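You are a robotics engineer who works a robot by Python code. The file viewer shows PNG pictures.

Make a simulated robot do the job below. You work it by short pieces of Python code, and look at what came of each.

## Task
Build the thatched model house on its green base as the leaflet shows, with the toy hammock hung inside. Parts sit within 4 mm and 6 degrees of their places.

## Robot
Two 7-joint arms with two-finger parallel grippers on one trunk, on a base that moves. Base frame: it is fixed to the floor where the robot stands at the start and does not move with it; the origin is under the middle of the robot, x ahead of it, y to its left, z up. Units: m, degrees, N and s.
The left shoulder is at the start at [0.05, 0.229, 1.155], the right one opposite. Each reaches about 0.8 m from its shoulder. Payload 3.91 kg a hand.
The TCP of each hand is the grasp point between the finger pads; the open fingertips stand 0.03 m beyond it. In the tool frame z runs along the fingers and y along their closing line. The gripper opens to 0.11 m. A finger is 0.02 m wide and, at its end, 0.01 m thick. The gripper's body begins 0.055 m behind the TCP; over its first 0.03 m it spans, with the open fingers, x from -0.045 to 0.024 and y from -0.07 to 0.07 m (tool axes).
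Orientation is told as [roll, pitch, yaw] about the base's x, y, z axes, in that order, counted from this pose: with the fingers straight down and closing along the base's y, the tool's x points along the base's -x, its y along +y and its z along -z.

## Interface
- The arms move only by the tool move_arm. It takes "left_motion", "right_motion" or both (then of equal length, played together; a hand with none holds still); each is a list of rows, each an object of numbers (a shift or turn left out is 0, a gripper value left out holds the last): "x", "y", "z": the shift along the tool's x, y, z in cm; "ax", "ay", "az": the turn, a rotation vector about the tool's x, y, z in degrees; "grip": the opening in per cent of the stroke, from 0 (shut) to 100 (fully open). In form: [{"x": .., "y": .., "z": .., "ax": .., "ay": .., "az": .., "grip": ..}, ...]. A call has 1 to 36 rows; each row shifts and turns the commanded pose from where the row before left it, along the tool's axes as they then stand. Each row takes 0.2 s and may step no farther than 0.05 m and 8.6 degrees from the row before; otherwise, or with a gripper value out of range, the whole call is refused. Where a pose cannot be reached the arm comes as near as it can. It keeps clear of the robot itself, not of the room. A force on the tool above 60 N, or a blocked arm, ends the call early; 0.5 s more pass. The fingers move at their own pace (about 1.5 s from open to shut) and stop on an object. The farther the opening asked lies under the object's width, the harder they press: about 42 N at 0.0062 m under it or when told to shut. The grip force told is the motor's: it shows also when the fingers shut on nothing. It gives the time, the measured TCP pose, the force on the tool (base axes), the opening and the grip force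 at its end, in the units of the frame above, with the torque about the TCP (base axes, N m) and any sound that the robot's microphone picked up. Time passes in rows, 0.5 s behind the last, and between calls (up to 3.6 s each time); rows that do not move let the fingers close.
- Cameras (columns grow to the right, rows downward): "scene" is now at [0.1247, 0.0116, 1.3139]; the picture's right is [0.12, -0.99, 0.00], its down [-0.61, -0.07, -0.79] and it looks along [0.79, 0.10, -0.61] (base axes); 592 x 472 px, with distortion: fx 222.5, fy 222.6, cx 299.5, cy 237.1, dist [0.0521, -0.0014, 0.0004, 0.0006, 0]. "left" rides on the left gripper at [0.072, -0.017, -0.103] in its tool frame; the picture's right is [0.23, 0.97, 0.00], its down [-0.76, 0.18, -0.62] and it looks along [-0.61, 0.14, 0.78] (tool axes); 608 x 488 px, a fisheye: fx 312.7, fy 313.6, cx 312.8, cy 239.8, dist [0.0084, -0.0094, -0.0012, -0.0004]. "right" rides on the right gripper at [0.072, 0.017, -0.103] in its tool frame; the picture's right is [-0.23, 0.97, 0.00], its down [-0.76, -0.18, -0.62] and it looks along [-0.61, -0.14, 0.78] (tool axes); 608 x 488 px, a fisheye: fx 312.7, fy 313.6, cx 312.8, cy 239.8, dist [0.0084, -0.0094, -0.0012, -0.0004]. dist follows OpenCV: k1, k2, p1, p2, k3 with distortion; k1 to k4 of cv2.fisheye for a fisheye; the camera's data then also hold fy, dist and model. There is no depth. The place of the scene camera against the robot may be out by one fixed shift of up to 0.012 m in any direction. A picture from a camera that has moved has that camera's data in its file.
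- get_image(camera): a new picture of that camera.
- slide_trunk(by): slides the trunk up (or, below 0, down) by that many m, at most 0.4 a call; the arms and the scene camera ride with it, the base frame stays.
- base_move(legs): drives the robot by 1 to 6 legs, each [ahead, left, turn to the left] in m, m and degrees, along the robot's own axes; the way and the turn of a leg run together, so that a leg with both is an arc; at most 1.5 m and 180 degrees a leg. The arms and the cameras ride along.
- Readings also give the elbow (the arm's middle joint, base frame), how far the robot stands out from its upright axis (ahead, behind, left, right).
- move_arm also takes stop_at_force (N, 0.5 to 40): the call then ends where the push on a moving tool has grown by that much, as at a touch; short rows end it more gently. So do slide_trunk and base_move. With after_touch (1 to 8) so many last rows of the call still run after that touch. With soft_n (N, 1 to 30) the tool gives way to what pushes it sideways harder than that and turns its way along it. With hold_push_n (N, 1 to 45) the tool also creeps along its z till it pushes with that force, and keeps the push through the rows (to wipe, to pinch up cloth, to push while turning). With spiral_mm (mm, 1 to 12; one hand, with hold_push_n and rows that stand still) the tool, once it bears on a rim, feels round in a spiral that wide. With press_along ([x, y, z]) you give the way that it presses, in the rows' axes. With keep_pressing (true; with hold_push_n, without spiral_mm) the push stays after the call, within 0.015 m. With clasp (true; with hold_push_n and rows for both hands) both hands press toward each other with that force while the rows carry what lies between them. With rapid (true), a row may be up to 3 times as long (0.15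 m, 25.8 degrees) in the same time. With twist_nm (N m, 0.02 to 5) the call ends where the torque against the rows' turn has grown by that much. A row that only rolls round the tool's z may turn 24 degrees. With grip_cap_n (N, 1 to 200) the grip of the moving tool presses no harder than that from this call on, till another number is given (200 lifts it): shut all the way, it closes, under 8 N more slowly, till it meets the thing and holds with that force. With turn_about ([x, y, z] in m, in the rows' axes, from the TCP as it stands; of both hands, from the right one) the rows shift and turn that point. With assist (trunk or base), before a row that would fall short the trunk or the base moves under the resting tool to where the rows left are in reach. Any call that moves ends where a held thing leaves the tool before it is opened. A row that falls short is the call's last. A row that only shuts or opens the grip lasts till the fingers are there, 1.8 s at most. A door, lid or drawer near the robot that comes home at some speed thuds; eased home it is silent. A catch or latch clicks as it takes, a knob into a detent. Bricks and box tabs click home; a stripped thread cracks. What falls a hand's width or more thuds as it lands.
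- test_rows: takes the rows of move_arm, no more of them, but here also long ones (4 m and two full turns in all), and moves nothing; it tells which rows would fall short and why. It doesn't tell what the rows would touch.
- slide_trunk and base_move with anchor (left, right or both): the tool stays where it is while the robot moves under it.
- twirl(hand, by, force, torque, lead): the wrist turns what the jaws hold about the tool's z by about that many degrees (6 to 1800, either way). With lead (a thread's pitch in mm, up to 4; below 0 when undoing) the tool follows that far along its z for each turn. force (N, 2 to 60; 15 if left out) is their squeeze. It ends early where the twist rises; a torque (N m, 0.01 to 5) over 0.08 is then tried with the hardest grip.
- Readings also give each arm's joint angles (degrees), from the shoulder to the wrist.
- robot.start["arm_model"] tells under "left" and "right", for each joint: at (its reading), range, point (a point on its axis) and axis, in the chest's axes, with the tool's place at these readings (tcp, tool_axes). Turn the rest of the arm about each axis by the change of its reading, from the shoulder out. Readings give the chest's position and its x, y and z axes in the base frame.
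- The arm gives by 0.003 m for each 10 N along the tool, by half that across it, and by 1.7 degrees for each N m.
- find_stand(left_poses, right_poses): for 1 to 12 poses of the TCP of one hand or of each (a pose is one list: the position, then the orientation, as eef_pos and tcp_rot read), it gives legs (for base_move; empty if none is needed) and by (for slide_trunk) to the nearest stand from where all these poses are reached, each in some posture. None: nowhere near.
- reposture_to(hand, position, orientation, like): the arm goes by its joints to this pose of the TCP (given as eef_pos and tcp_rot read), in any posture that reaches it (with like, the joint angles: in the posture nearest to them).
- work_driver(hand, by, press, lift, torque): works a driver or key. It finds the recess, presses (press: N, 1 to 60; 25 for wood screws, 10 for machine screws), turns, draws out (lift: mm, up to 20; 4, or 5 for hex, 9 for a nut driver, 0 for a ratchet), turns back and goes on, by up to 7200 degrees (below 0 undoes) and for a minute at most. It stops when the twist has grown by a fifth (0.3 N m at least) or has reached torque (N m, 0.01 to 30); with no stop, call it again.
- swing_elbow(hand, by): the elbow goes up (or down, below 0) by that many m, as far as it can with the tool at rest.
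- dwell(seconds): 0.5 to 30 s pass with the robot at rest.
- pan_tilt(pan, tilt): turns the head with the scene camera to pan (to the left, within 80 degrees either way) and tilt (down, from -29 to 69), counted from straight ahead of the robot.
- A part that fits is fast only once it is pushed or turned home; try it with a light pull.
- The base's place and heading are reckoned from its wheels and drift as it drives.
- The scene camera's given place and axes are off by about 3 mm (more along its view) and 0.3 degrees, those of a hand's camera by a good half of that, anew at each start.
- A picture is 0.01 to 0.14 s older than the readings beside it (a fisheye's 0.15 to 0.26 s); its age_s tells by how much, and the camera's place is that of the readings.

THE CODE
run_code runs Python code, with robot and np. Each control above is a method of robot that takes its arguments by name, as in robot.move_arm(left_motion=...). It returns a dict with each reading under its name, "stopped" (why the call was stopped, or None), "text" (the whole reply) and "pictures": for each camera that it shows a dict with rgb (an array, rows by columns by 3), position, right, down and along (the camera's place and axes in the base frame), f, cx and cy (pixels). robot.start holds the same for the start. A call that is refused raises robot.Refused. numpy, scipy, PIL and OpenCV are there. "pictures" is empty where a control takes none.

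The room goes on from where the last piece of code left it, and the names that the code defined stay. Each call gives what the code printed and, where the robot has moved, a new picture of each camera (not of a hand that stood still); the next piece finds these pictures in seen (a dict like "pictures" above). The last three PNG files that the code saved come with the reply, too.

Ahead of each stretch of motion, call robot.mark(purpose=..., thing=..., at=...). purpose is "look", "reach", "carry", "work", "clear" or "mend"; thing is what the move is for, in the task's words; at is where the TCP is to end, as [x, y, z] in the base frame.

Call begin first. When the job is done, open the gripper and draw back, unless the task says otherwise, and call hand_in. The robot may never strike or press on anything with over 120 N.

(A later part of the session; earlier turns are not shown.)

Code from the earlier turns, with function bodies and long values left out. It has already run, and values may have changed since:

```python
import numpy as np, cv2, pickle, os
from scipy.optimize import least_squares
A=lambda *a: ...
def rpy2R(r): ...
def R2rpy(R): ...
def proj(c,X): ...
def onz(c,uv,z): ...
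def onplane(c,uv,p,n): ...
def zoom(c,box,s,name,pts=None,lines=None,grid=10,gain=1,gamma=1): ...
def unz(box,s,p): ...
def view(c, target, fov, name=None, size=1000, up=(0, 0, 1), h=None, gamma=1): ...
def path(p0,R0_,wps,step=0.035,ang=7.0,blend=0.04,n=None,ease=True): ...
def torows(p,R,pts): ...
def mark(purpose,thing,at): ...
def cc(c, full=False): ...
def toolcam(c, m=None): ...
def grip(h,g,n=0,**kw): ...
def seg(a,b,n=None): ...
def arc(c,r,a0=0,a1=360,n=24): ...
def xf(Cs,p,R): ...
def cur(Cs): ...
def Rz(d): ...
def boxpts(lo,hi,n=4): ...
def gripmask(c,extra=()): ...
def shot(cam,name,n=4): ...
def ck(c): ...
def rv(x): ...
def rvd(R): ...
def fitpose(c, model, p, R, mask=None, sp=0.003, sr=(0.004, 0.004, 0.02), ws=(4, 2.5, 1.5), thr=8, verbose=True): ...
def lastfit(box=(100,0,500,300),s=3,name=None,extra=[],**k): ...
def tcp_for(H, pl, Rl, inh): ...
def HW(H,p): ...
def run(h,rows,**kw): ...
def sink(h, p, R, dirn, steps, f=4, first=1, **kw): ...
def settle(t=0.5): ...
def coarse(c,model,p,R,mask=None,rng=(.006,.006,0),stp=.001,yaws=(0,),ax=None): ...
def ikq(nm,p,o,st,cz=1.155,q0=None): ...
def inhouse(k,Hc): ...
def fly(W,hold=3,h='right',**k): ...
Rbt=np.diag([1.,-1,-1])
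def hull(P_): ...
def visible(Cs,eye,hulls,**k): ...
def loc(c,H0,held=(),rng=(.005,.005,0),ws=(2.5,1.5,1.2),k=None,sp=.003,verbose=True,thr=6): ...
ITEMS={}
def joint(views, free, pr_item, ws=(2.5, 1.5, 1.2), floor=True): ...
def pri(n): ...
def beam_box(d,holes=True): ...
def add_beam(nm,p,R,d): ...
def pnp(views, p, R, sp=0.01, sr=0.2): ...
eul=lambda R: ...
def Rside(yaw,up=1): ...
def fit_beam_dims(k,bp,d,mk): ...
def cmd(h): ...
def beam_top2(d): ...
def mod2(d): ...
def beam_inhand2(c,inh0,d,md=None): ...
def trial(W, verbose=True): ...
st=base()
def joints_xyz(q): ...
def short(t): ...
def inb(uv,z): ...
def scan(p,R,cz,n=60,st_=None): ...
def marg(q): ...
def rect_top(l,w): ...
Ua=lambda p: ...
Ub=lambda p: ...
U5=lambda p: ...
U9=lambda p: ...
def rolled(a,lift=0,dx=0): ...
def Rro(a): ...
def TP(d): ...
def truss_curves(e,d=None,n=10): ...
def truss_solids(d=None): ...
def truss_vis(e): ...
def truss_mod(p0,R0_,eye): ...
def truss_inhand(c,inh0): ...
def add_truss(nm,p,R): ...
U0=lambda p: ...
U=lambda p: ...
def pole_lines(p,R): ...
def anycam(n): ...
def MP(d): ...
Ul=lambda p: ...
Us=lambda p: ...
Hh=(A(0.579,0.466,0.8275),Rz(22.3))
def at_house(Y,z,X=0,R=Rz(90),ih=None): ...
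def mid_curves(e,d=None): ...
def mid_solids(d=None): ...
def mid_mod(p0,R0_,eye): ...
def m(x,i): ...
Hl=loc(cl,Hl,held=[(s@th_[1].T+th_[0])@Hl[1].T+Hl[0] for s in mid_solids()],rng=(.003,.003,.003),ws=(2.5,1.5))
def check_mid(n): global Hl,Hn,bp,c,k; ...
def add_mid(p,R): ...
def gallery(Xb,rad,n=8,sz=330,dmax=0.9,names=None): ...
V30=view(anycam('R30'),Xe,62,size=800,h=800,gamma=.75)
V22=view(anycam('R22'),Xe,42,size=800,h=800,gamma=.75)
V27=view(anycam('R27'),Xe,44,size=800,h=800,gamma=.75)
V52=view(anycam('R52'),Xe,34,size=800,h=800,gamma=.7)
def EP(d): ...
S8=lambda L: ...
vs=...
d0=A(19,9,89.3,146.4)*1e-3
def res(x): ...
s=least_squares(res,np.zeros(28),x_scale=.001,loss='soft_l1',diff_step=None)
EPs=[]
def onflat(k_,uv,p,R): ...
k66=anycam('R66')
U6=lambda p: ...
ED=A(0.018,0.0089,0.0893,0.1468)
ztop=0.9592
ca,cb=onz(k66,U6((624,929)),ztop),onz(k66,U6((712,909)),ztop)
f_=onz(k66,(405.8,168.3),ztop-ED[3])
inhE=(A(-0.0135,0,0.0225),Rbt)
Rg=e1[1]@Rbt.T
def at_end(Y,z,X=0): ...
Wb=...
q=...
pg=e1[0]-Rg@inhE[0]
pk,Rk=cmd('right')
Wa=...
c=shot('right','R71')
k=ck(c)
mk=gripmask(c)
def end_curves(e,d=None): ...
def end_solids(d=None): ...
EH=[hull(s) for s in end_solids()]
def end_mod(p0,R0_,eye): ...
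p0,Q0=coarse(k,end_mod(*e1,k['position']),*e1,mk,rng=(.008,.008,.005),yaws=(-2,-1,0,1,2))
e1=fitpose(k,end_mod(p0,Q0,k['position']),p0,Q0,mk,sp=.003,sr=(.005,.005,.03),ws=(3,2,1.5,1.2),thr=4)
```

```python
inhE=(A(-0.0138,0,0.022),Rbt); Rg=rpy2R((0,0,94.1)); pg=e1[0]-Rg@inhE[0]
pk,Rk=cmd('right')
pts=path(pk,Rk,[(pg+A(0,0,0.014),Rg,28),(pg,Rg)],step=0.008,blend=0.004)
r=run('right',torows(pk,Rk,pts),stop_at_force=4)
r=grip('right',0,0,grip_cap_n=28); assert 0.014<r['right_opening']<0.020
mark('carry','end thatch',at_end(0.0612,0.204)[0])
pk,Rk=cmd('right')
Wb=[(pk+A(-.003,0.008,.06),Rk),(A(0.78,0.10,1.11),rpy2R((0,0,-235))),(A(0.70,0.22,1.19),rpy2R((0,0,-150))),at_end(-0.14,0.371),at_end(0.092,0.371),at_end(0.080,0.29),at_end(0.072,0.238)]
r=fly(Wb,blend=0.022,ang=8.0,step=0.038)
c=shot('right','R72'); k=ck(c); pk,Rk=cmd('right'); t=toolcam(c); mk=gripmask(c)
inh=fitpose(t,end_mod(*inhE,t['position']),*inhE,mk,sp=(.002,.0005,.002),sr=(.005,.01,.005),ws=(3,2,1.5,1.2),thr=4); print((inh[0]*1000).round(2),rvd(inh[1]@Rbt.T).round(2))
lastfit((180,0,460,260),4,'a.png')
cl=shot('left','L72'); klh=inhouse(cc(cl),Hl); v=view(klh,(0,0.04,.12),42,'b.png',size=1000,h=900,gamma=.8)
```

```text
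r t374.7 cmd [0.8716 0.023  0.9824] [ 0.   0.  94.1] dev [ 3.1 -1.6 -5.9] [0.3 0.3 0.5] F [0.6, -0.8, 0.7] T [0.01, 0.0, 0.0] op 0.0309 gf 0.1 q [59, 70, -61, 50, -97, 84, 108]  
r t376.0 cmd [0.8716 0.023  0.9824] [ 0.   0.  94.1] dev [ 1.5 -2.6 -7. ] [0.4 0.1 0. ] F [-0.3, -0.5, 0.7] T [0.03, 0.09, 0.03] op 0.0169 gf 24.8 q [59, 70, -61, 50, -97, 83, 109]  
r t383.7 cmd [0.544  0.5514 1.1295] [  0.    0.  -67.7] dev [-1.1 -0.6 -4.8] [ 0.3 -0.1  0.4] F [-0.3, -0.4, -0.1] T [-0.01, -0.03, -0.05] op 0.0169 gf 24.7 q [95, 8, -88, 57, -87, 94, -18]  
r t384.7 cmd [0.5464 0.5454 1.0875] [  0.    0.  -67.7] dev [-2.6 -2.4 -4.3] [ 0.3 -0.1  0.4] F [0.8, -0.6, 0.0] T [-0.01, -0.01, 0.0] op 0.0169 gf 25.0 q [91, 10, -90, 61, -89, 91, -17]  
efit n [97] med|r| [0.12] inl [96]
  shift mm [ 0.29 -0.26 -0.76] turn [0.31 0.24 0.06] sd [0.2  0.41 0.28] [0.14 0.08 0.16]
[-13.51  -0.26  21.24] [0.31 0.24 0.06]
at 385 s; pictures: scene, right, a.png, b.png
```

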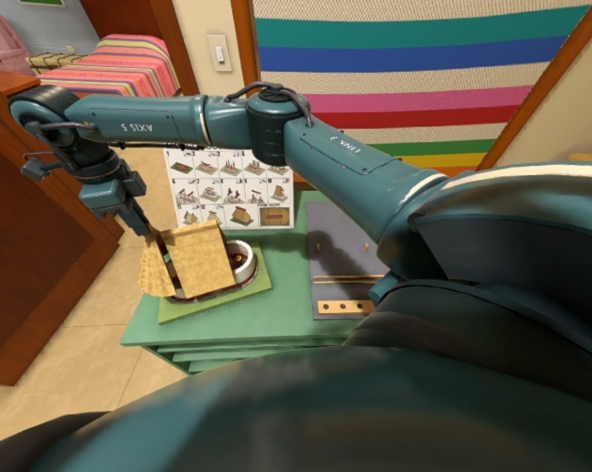

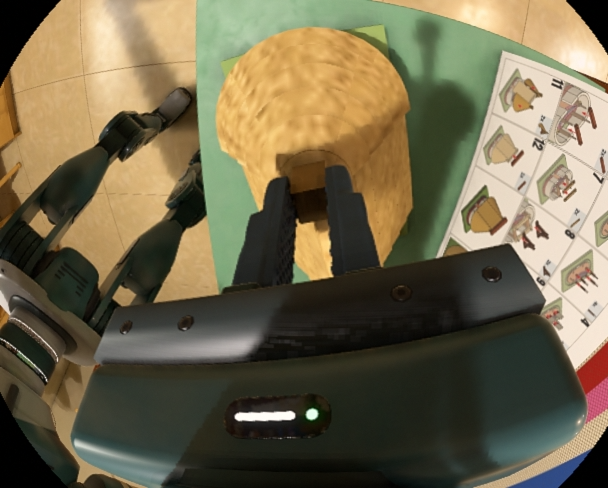

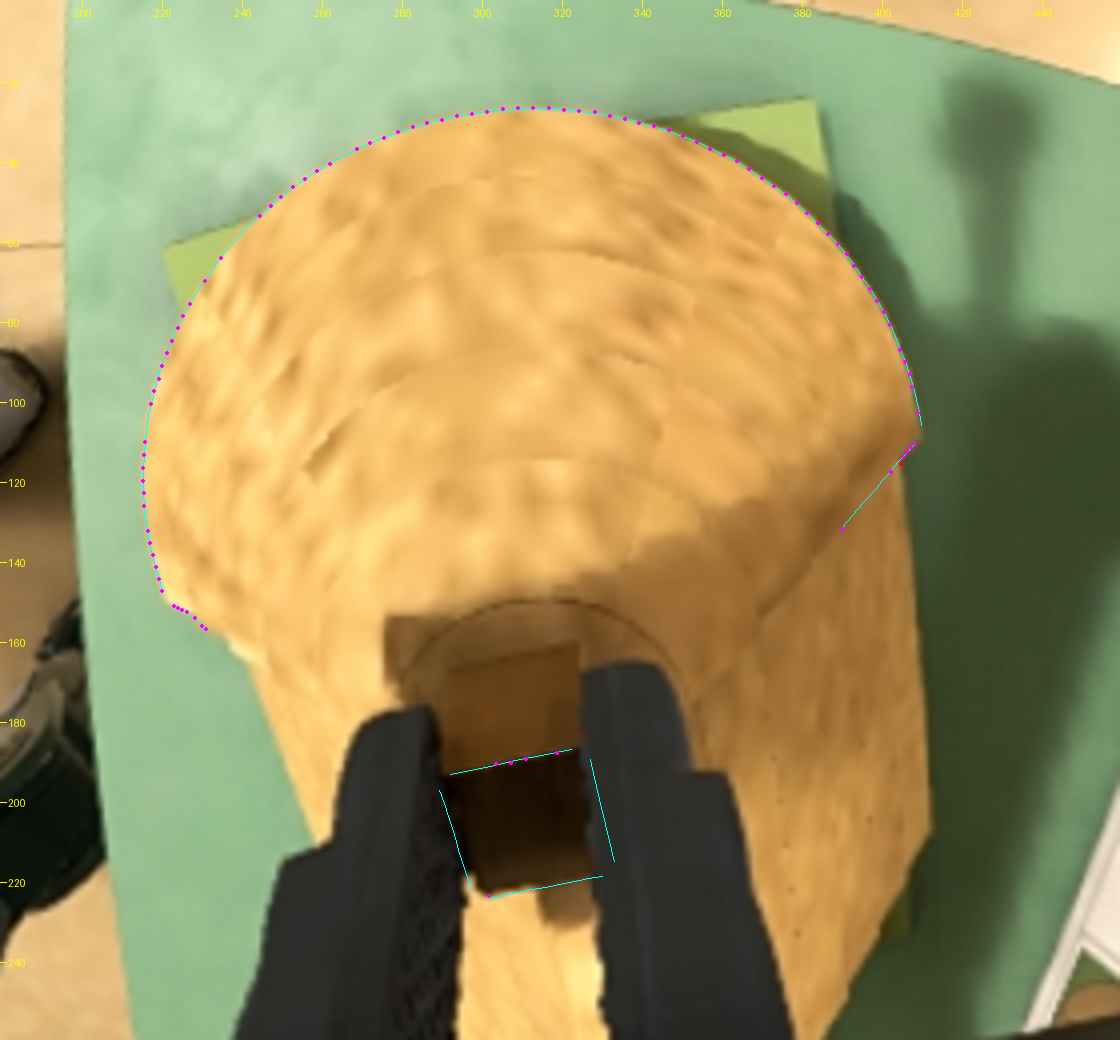

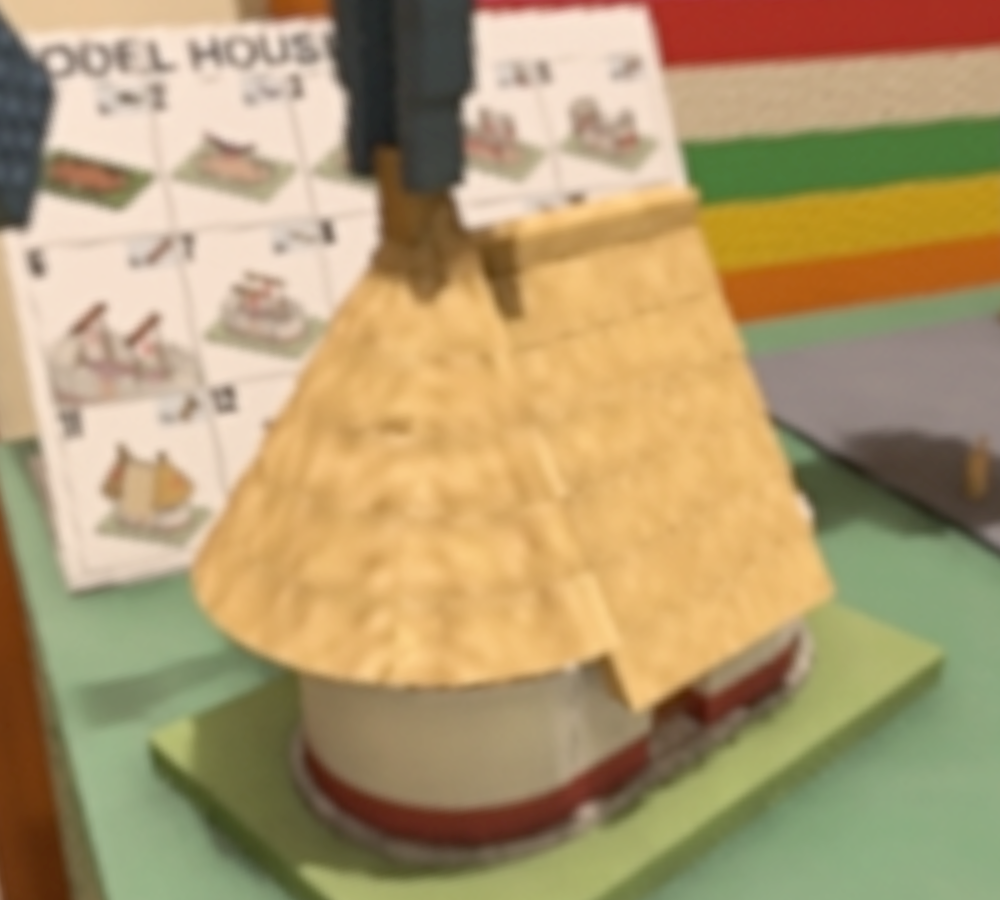

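```python
def add_end(nm,p,R): ITEMS[nm]=dict(p=A(p),R=R,f=lambda e: end_curves(e),s=end_solids())
def held_in_house(Hc):
    pk,Rk=cmd('right'); return Hc[1].T@(pk+Rk@inh[0]-Hc[0]),Hc[1].T@Rk@inh[1]
cs_=shot('scene','S72'); ks=cc(cs_)
Hr=(A(0.5805,0.4675,0.8275),Rz(22.4))
add_end('end1',*held_in_house(Hr))
Hsn=loc(PICS['S70'],Hh,rng=(.012,.012,.012),ws=(2.5,1.5,1.2)) if False else None
it=ITEMS.pop('end1'); Hsn=loc(cs_,Hh,held=[HW(Hh,s@it['R'].T+it['p']) for s in it['s']],rng=(.012,.012,.012),ws=(2.5,1.5,1.2))
Hr=loc(c,Hr,held=[HW(Hr,s@it['R'].T+it['p']) for s in it['s']],rng=(.005,.005,.003),ws=(2.5,1.5,1.2)); ITEMS['end1']=it
it['p'],it['R']=held_in_house(Hr); print('right cam alone',(it['p']*1000).round(1),eul(it['R']))
pri=lambda n: A(.001,.001,.0015,.01,.005,.01) if n=='mid' else A(.003,.003,.003,.006,.006,.01)
views=[(c,k,Hr,(),()),(cl,cc(cl),Hl,(),()),(cs_,ks,Hsn,(),())]
Hs=joint(views,['mid','end1'],pri,floor=False); print(eul(ITEMS['end1']['R']),eul(ITEMS['mid']['R']))
for i,(f,box,s_) in enumerate((('a',(190,0,440,260),4),('b',(220,10,430,190),5),('c',(125,205,285,335),7))): zoom(views[i][1],box,s_,f+'.png',lines=cur(joint.curves[i]),grid=20)
```

```text
coarse [ 1.  8. -4.] 0 4.19
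efit n [425] med|r| [0.2] inl [406]
  shift mm [-2.54 -2.79  3.35] turn [ 0.1  -0.41  0.68] sd [0.45 0.29 0.57] [0.1  0.12 0.14]
  house [0.5775 0.4712 0.8269] [ 0.02 -0.42 22.98]
  coarse [-1.  0.  1.] 0 0.53
efit n [69] med|r| [0.14] inl [69]
  shift mm [-0.57 -0.58  0.53] turn [-0.03  0.16 -0.41] sd [0.14 0.18 0.33] [0.2  0.11 0.09]
  house [0.5789 0.4669 0.829 ] [-0.    0.16 21.99]
right cam alone [ -1.6  71.5 237.2] [90.2 -0.2  0.2]
efit n [163, 171, 532] med|r| [0.14, 0.14, 0.15] inl [163, 171, 517]
  mid [  0.9  -0.1 202.7] +- [0.4 0.3 0.3] [ 0.1 -0.1 90.1]
  end1 [ -0.1  68.9 235.6] +- [0.6 0.3 0.4] [ 1.  -0.1 90.4]
  R72 [0.5782 0.4672 0.8308] [-0.48  0.07 21.8 ]
  L72 [0.578  0.4652 0.8268] [-0.12 -0.13 22.32]
  S72 [0.5775 0.471  0.8276] [-0.17 -0.43 22.34]
[90.4 -0.7  0.6] [90.1 -0.2  0. ]
at 385 s; pictures: a.png, b.png, c.png
```

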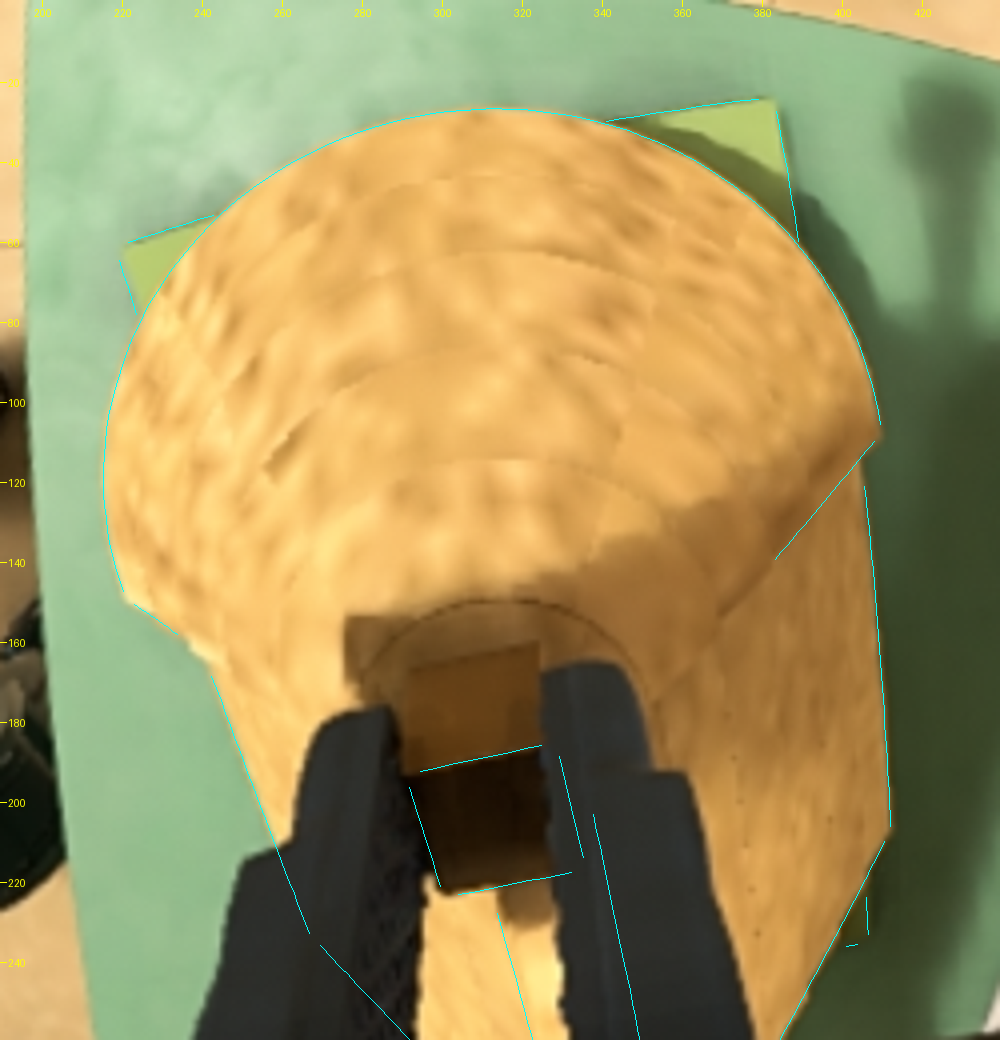

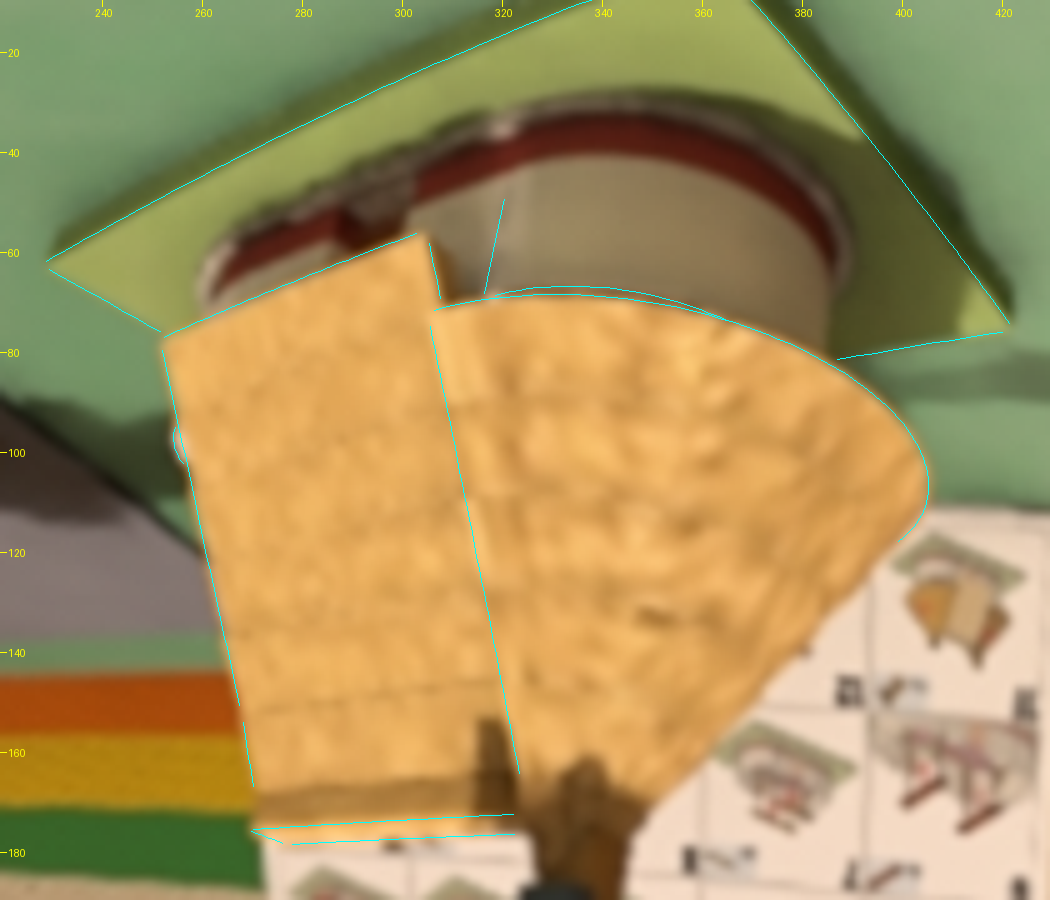

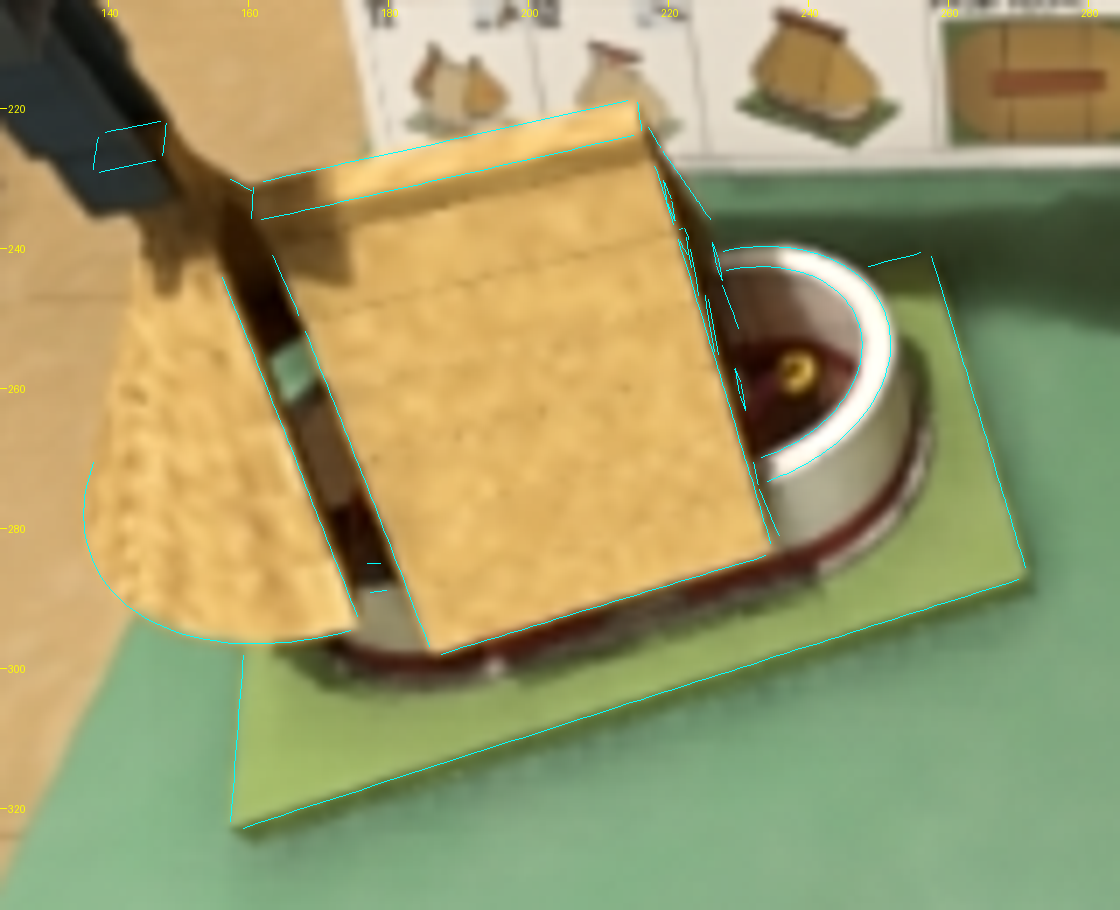

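```python
def move_held(nm,Hc,dp,drot=(0,0,0),ref=(0,0,0)):
    # new TCP pose that shifts the part's ref point by dp and turns it by drot (house axes)
    pk,Rk=cmd('right'); b=inh[0]+inh[1]@A(ref); Rn=rv(Hc[1]@np.radians(drot))@Rk
    return pk+Rk@b+Hc[1]@A(dp)-Rn@b,Rn
EB=(0,0,-0.1468)
def bottom(nm): it=ITEMS[nm]; return it['p']+it['R']@A(EB)
b0=bottom('end1'); print(b0*1000)
pn,Rn=move_held('end1',Hh,(0.0021,-0.0085,-0.0205),(-0.4,-0.35,-0.3),EB)
pk,Rk=cmd('right')
r=run('right',torows(pk,Rk,path(pk,Rk,[(pk+(pn-pk)*A(.75,.75,.45),Rn),(pn,Rn)],step=0.006,blend=0.003))+[{}]*3,stop_at_force=3)
def measure_end(nm,n,dp=None,free=None):
    global Hs,views,c,k
    c=shot('right','R'+n); k=ck(c); cl=shot('left','L'+n); cs_=shot('scene','S'+n)
    it=ITEMS[nm]; it['p'],it['R']=held_in_house(Hs[0])
    views=[(c,k,Hs[0],(),()),(cl,cc(cl),Hs[1],(),()),(cs_,cc(cs_),Hs[2],(),())]
    Hs=joint(views,free or ['mid',nm],pri,floor=False,ws=(3,2,1.5,1.2)); Hs=joint([(v[0],v[1],h,(),()) for v,h in zip(views,Hs)],free or ['mid',nm],pri,floor=False,ws=(1.5,1.2))
    p_,R_=held_in_house(Hs[0]); print('bottom',(bottom(nm)*1000).round(1),eul(it['R']),'| by hand cam',((p_+R_@A(EB))*1000).round(1),eul(R_),'F',ST['right_force'])
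measure_end('end1','73')
for i,(f,box,s_) in ((1,('b',(220,10,430,190),5)),(2,('c',(125,205,285,335),7))): zoom(views[i][1],box,s_,f+'.png',lines=cur(joint.curves[i]),grid=20)
```

```text
[-1.5628 70.7565 88.8622]
r t386.5 cmd [0.5503 0.539  1.0669] [  0.4  -0.4 -68. ] dev [-1.9 -1.5 -4. ] [0.2 0.1 0.3] F [0.0, -0.3, -0.1] T [-0.01, 0.02, 0.02] op 0.0169 gf 24.9 q [90, 11, -91, 62, -90, 89, -16]  
efit n [162, 180, 510] med|r| [0.12, 0.12, 0.13] inl [162, 180, 502]
  mid [  1.3  -0.6 202.4] +- [0.4 0.3 0.3] [ 0.5 -0.4 90.5]
  end1 [  0.9  61.6 215.5] +- [0.6 0.3 0.4] [ 0.7 -0.2 90. ]
  R73 [0.5792 0.4667 0.8301] [-0.61 -0.01 21.89]
  L73 [0.5774 0.4654 0.827 ] [-0.05 -0.13 22.34]
  S73 [0.5774 0.4707 0.8278] [-0.28 -0.54 22.16]
efit n [168, 186, 524] med|r| [0.12, 0.12, 0.13] inl [168, 186, 519]
  mid [  1.4  -0.8 202.5] +- [0.4 0.3 0.3] [ 0.7 -0.5 90.6]
  end1 [  1.6  61.6 215.4] +- [0.6 0.4 0.4] [ 1.  -0.  89.9]
  R73 [0.5794 0.4667 0.83  ] [-0.6  -0.04 21.93]
  L73 [0.5771 0.4654 0.8271] [-0.01 -0.21 22.41]
  S73 [0.5776 0.4708 0.8276] [-0.26 -0.58 22.24]
bottom [ 0.1 63.2 68.6] [89.9 -0.6  0.6] | by hand cam [-0.2 63.2 69.6] [90.  -0.4 -0.1] F [0.0, -0.3, -0.1]
at 387 s; pictures: scene, right, b.png, c.png
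```

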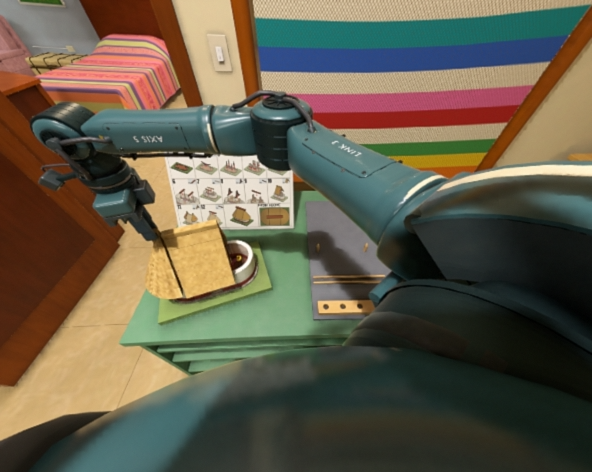

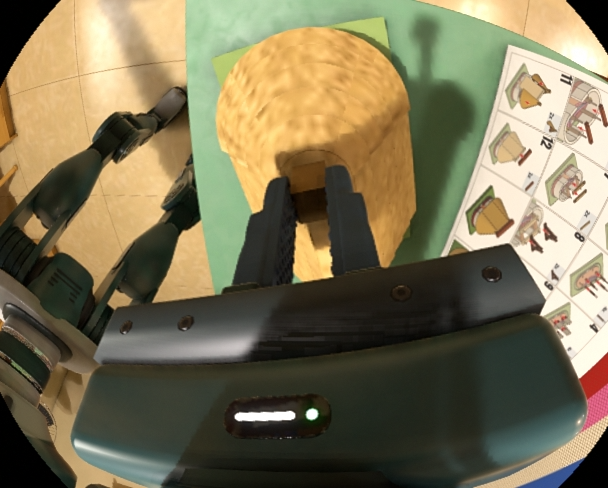

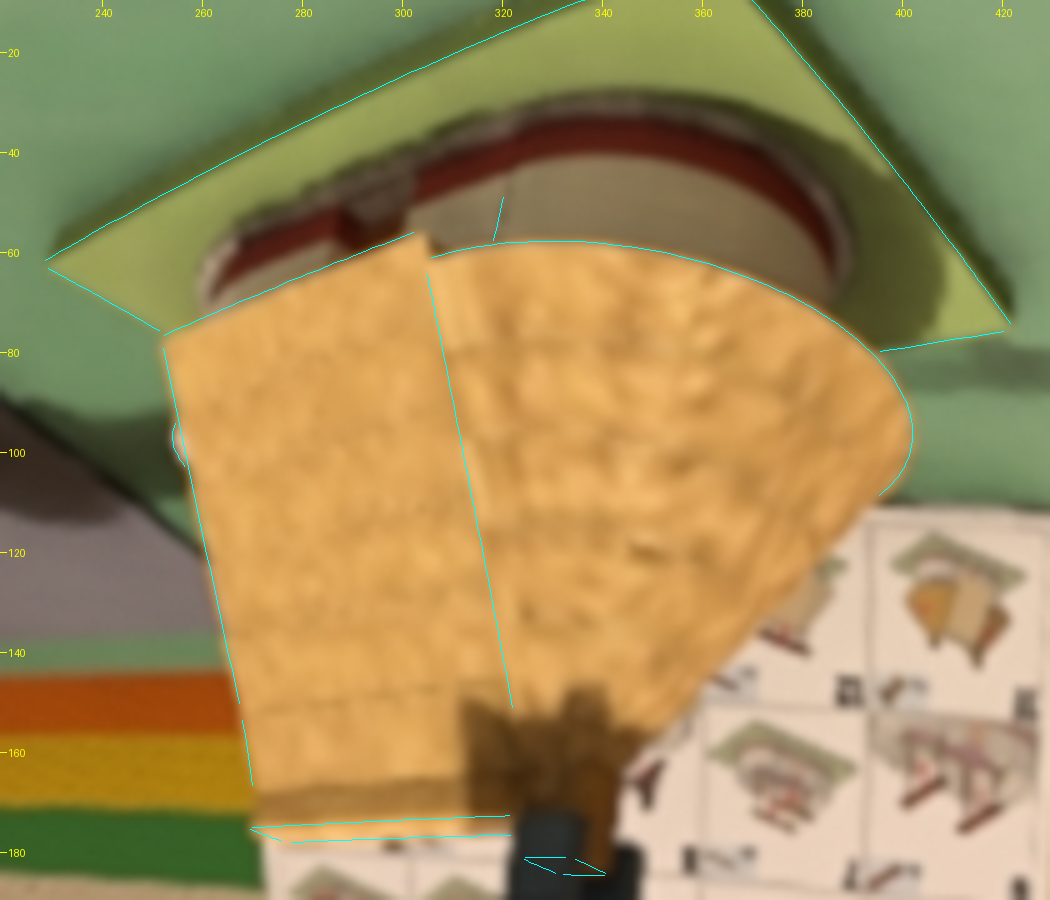

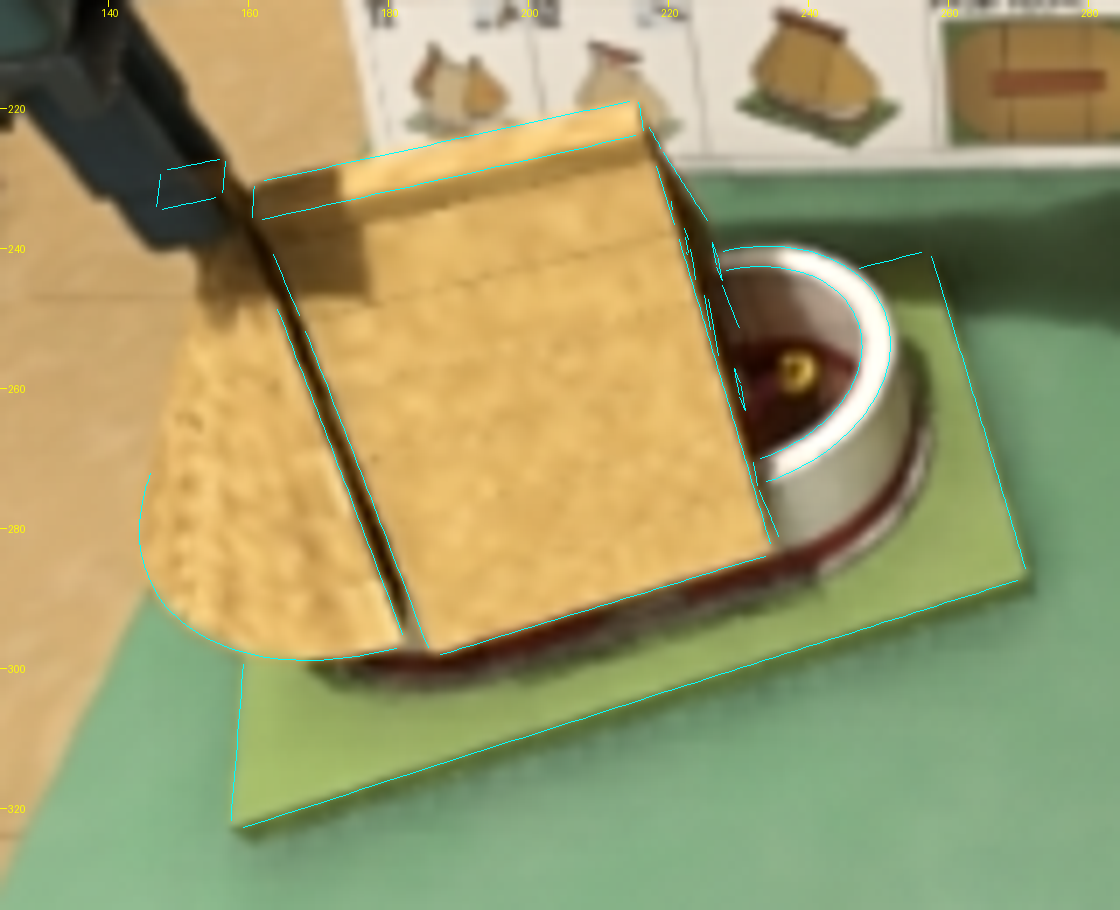

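```python
add_mid((0.0006,0.0004,0.2030),Rz(90))
pri=lambda n: A(.0005,.0005,.0007,.002,.002,.004) if n=='mid' else A(.003,.003,.003,.004,.004,.01)
pn,Rn=move_held('end1',Hh,(0.0004,-0.0023,0),(-0.3,0,0),EB)
r=sink('right',pn,Rn,(0,0,-1),[0.7,1,1.5,1.5,1.5,1.5,1.5,1.5,1.2,1.2,1.2,1.2,1.2,1.2],f=3,first=2)
settle()
measure_end('end1','74')
for i,(f,box,s_) in ((1,('b',(220,10,430,190),5)),(2,('c',(125,205,285,335),7))): zoom(views[i][1],box,s_,f+'.png',grid=20)
```

```text
stop; left to go [ 0.   0.  -6.2]
r t389.4 cmd [0.5512 0.5379 1.0551] [  0.4  -0.7 -68. ] dev [-1.1 -3.4 -4.4] [0.4 0.2 0.3] F [0.7, 0.8, 1.0] T [-0.04, 0.01, 0.0] op 0.0169 gf 24.9 q [89, 11, -91, 62, -91, 88, -16] STOP stopped in row 12 (right hand): the force on the tool changed by as much as was asked; the commanded pose now  
efit n [186, 221, 475] med|r| [0.12, 0.13, 0.16] inl [186, 221, 450]
  mid [  0.7  -0.1 202.8] +- [0.3 0.2 0.3] [ 0.1  0.  90.2]
  end1 [  0.   60.4 204.4] +- [0.4 0.3 0.4] [ 0.1 -0.3 89.6]
  R74 [0.5796 0.4668 0.83  ] [-0.61 -0.09 22.11]
  L74 [0.5783 0.4654 0.8266] [-0.03 -0.06 22.35]
  S74 [0.5781 0.4709 0.8272] [-0.28 -0.5  22.  ]
efit n [191, 215, 458] med|r| [0.11, 0.13, 0.16] inl [191, 212, 434]
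  mid [  0.8  -0.4 202.5] +- [0.3 0.2 0.3] [ 0.2  0.  90.2]
  end1 [  0.   60.2 204.3] +- [0.4 0.3 0.4] [ 0.1 -0.3 89.6]
  R74 [0.5796 0.4668 0.8303] [-0.68 -0.14 22.15]
  L74 [0.5781 0.4656 0.8267] [-0.03 -0.01 22.33]
  S74 [0.578  0.4708 0.8274] [-0.34 -0.47 21.92]
bottom [ 0.3 60.9 57.5] [89.6 -0.3 -0.1] | by hand cam [ 0.4 60.9 57.7] [89.8 -0.2 -0. ] F [-0.7, 0.1, -0.1]
at 390 s; pictures: scene, right, b.png, c.png
```

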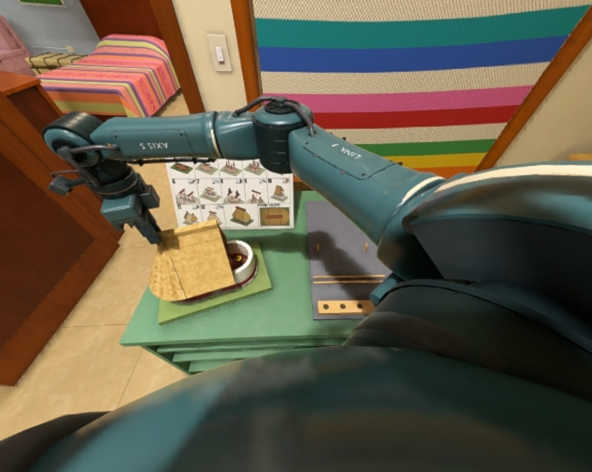

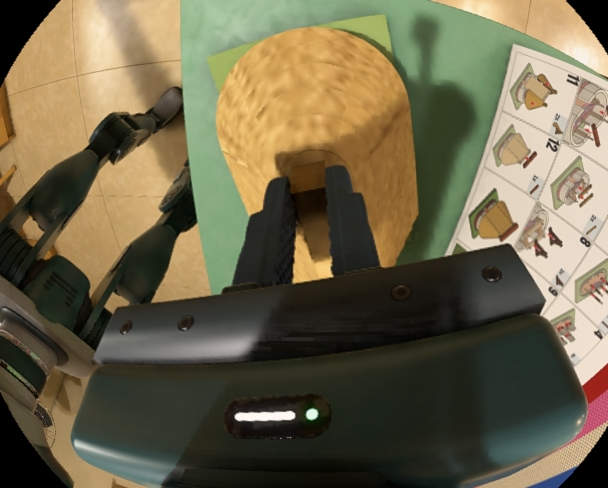

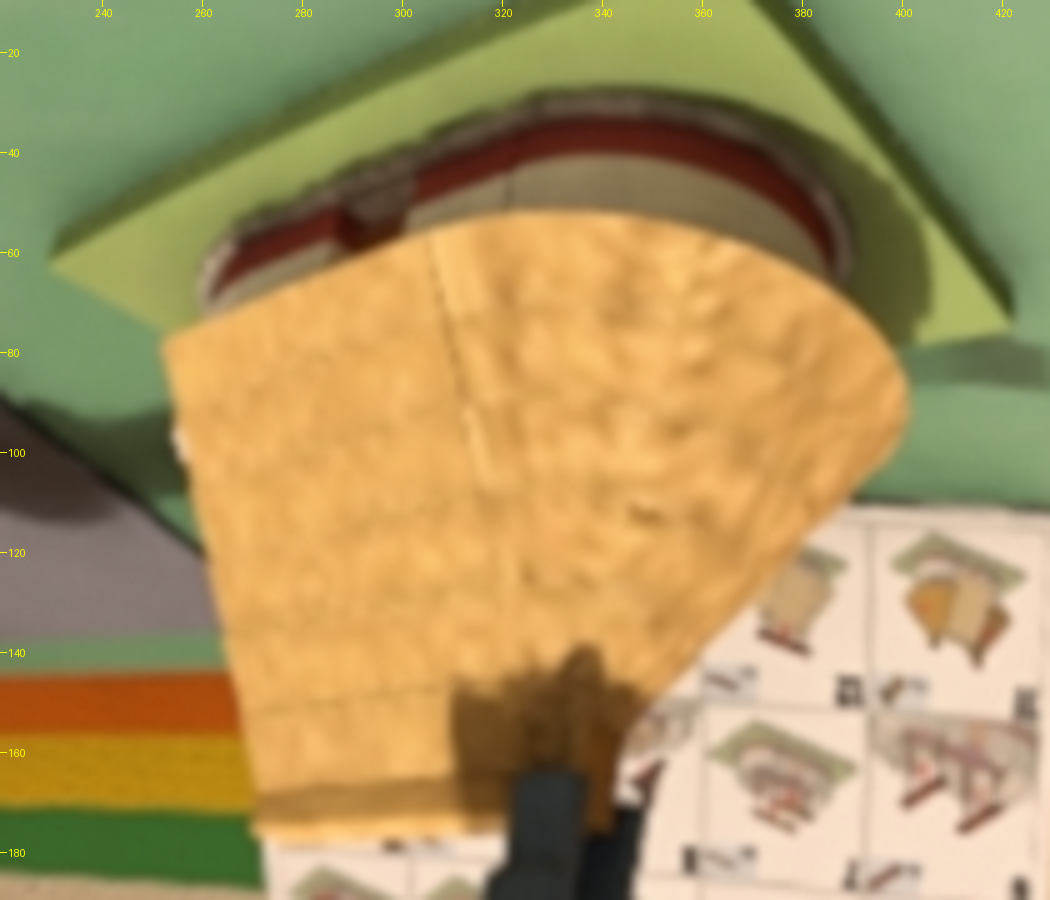

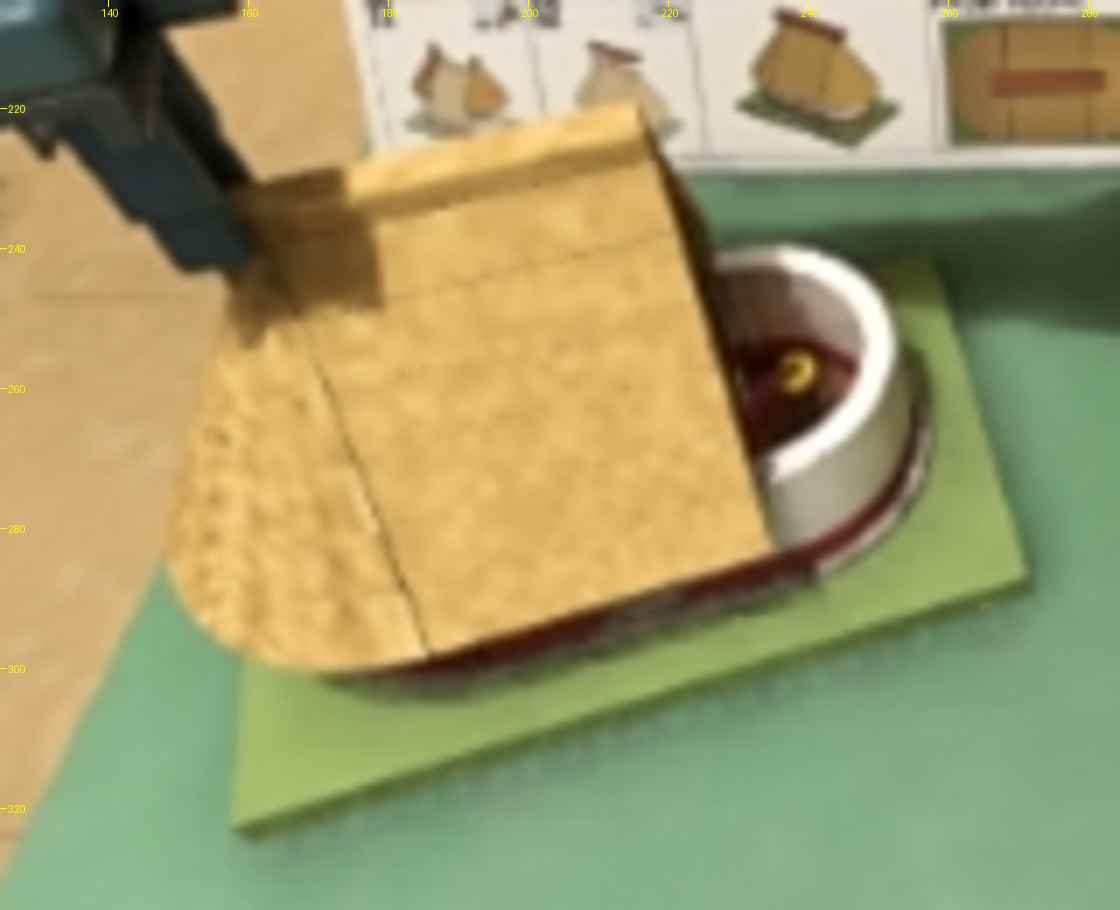

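```python
pk,Rk=cmd('right')
e2=(A(0.8855,-0.0885,0.9598),Rz(-85.8)); inhE=(A(0.0138,0,0.022),Rbt@Rz(180))
Rg=e2[1]@inhE[1].T; pg=e2[0]-Rg@inhE[0]; print(pg,R2rpy(Rg))
def at_end2(Y,z,X=0): return tcp_for(Hh,(X,Y,z),Rz(-90),inhE)
Wa=[(pk+A(0,0,.04),Rk),(A(0.70,0.20,1.09),rpy2R((0,0,-76)),36),(pg+A(-0.012,0.015,.06),Rg),(pg+A(0,0,.034),Rg)]
Wb=[(pg+A(-.006,0.003,.055),Rg),(A(0.76,0.06,1.075),rpy2R((0,0,-78))),at_end2(-0.2,0.25),at_end2(-0.072,0.238),at_end2(-0.06,0.2)]
tt=trial(Wa+[(pg-A(0,0,.003),Rg)]+Wb,False)['text']; print(tt); assert tt.startswith('every')
mark('clear','end thatch',pk+A(0,0,.04))
grip('right',27,1)
mark('reach','end thatch',pg)
r=fly(Wa,blend=0.022)
c=shot('right','R75'); k=ck(c); mk=gripmask(c)
_ec=end_curves
def end_curves(e,d=None):
    cl,cw,R,eh=ED if d is None else d
    C=[seg((0,-cw*.8,0),(0,cw*.8,0),9),seg((cl,-cw*.8,0),(cl,cw*.8,0),9),arc((0,0,-eh),R,-88,88,90)]
    for t in(-1,1): C+=[seg((cl*.1,t*cw,0),(cl*.9,t*cw,0),9),seg((-.0002,t*0.0213,-0.0365),(-.0002,t*(R-.0005),-eh),40)[1:-1]]
    return C
def end_solids(d=None):
    cl,cw,R,eh=ED if d is None else d
    return [boxpts((0,-cw,-0.03),(cl,cw,0)),np.vstack([arc((0,0,-eh),R-.0015,-90,90,19),arc((0,0,-0.0126),cw-.0005,-90,90,19)])]
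EH=[hull(s) for s in end_solids()]
p0,Q0=coarse(k,end_mod(*e2,k['position']),*e2,mk,rng=(.008,.008,.005),yaws=(-2,-1,0,1,2))
e2=fitpose(k,end_mod(p0,Q0,k['position']),p0,Q0,mk,sp=.003,sr=(.005,.005,.03),ws=(3,2,1.5,1.2),thr=4); print(e2[0],eul(e2[1]))
lastfit((200,60,450,250),4.6,'a.png',gamma=.8)
cl=shot('left','L75'); v=view(inhouse(cc(cl),Hl),(0,0.04,.12),42,'b.png',size=1000,h=900,gamma=.8)
```

```text
[ 0.8865 -0.1023  0.9818] [  0.    0.  -85.8]
every row is in reach
r t390.7 cmd [0.5512 0.5379 1.0551] [  0.4  -0.7 -68. ] dev [-1.1 -3.4 -4.4] [0.4 0.2 0.3] F [0.6, 0.0, 0.0] T [0.06, -0.02, 0.0] op 0.03 gf 0.0 q [89, 11, -91, 62, -91, 88, -16]  
r t395.4 cmd [ 0.8865 -0.1023  1.0158] [  0.    0.  -85.8] dev [ 2.9  0.1 -8.8] [-0.1 -0.1  0.3] F [0.5, 0.0, 0.0] T [0.0, -0.02, 0.03] op 0.04 gf 0.0 q [79, 74, -92, 30, -80, 81, -94]  
  coarse [-7. -2.  3.] -1 4.1
efit n [110] med|r| [0.12] inl [110]
  shift mm [-0.74  0.02 -0.76] turn [-0.07 -0.2   0.25] sd [0.1  0.2  0.44] [0.05 0.05 0.11]
[ 0.8778 -0.0905  0.962 ] [-86.6  -0.1   0.2]
at 395 s; pictures: scene, right, a.png, b.png
```

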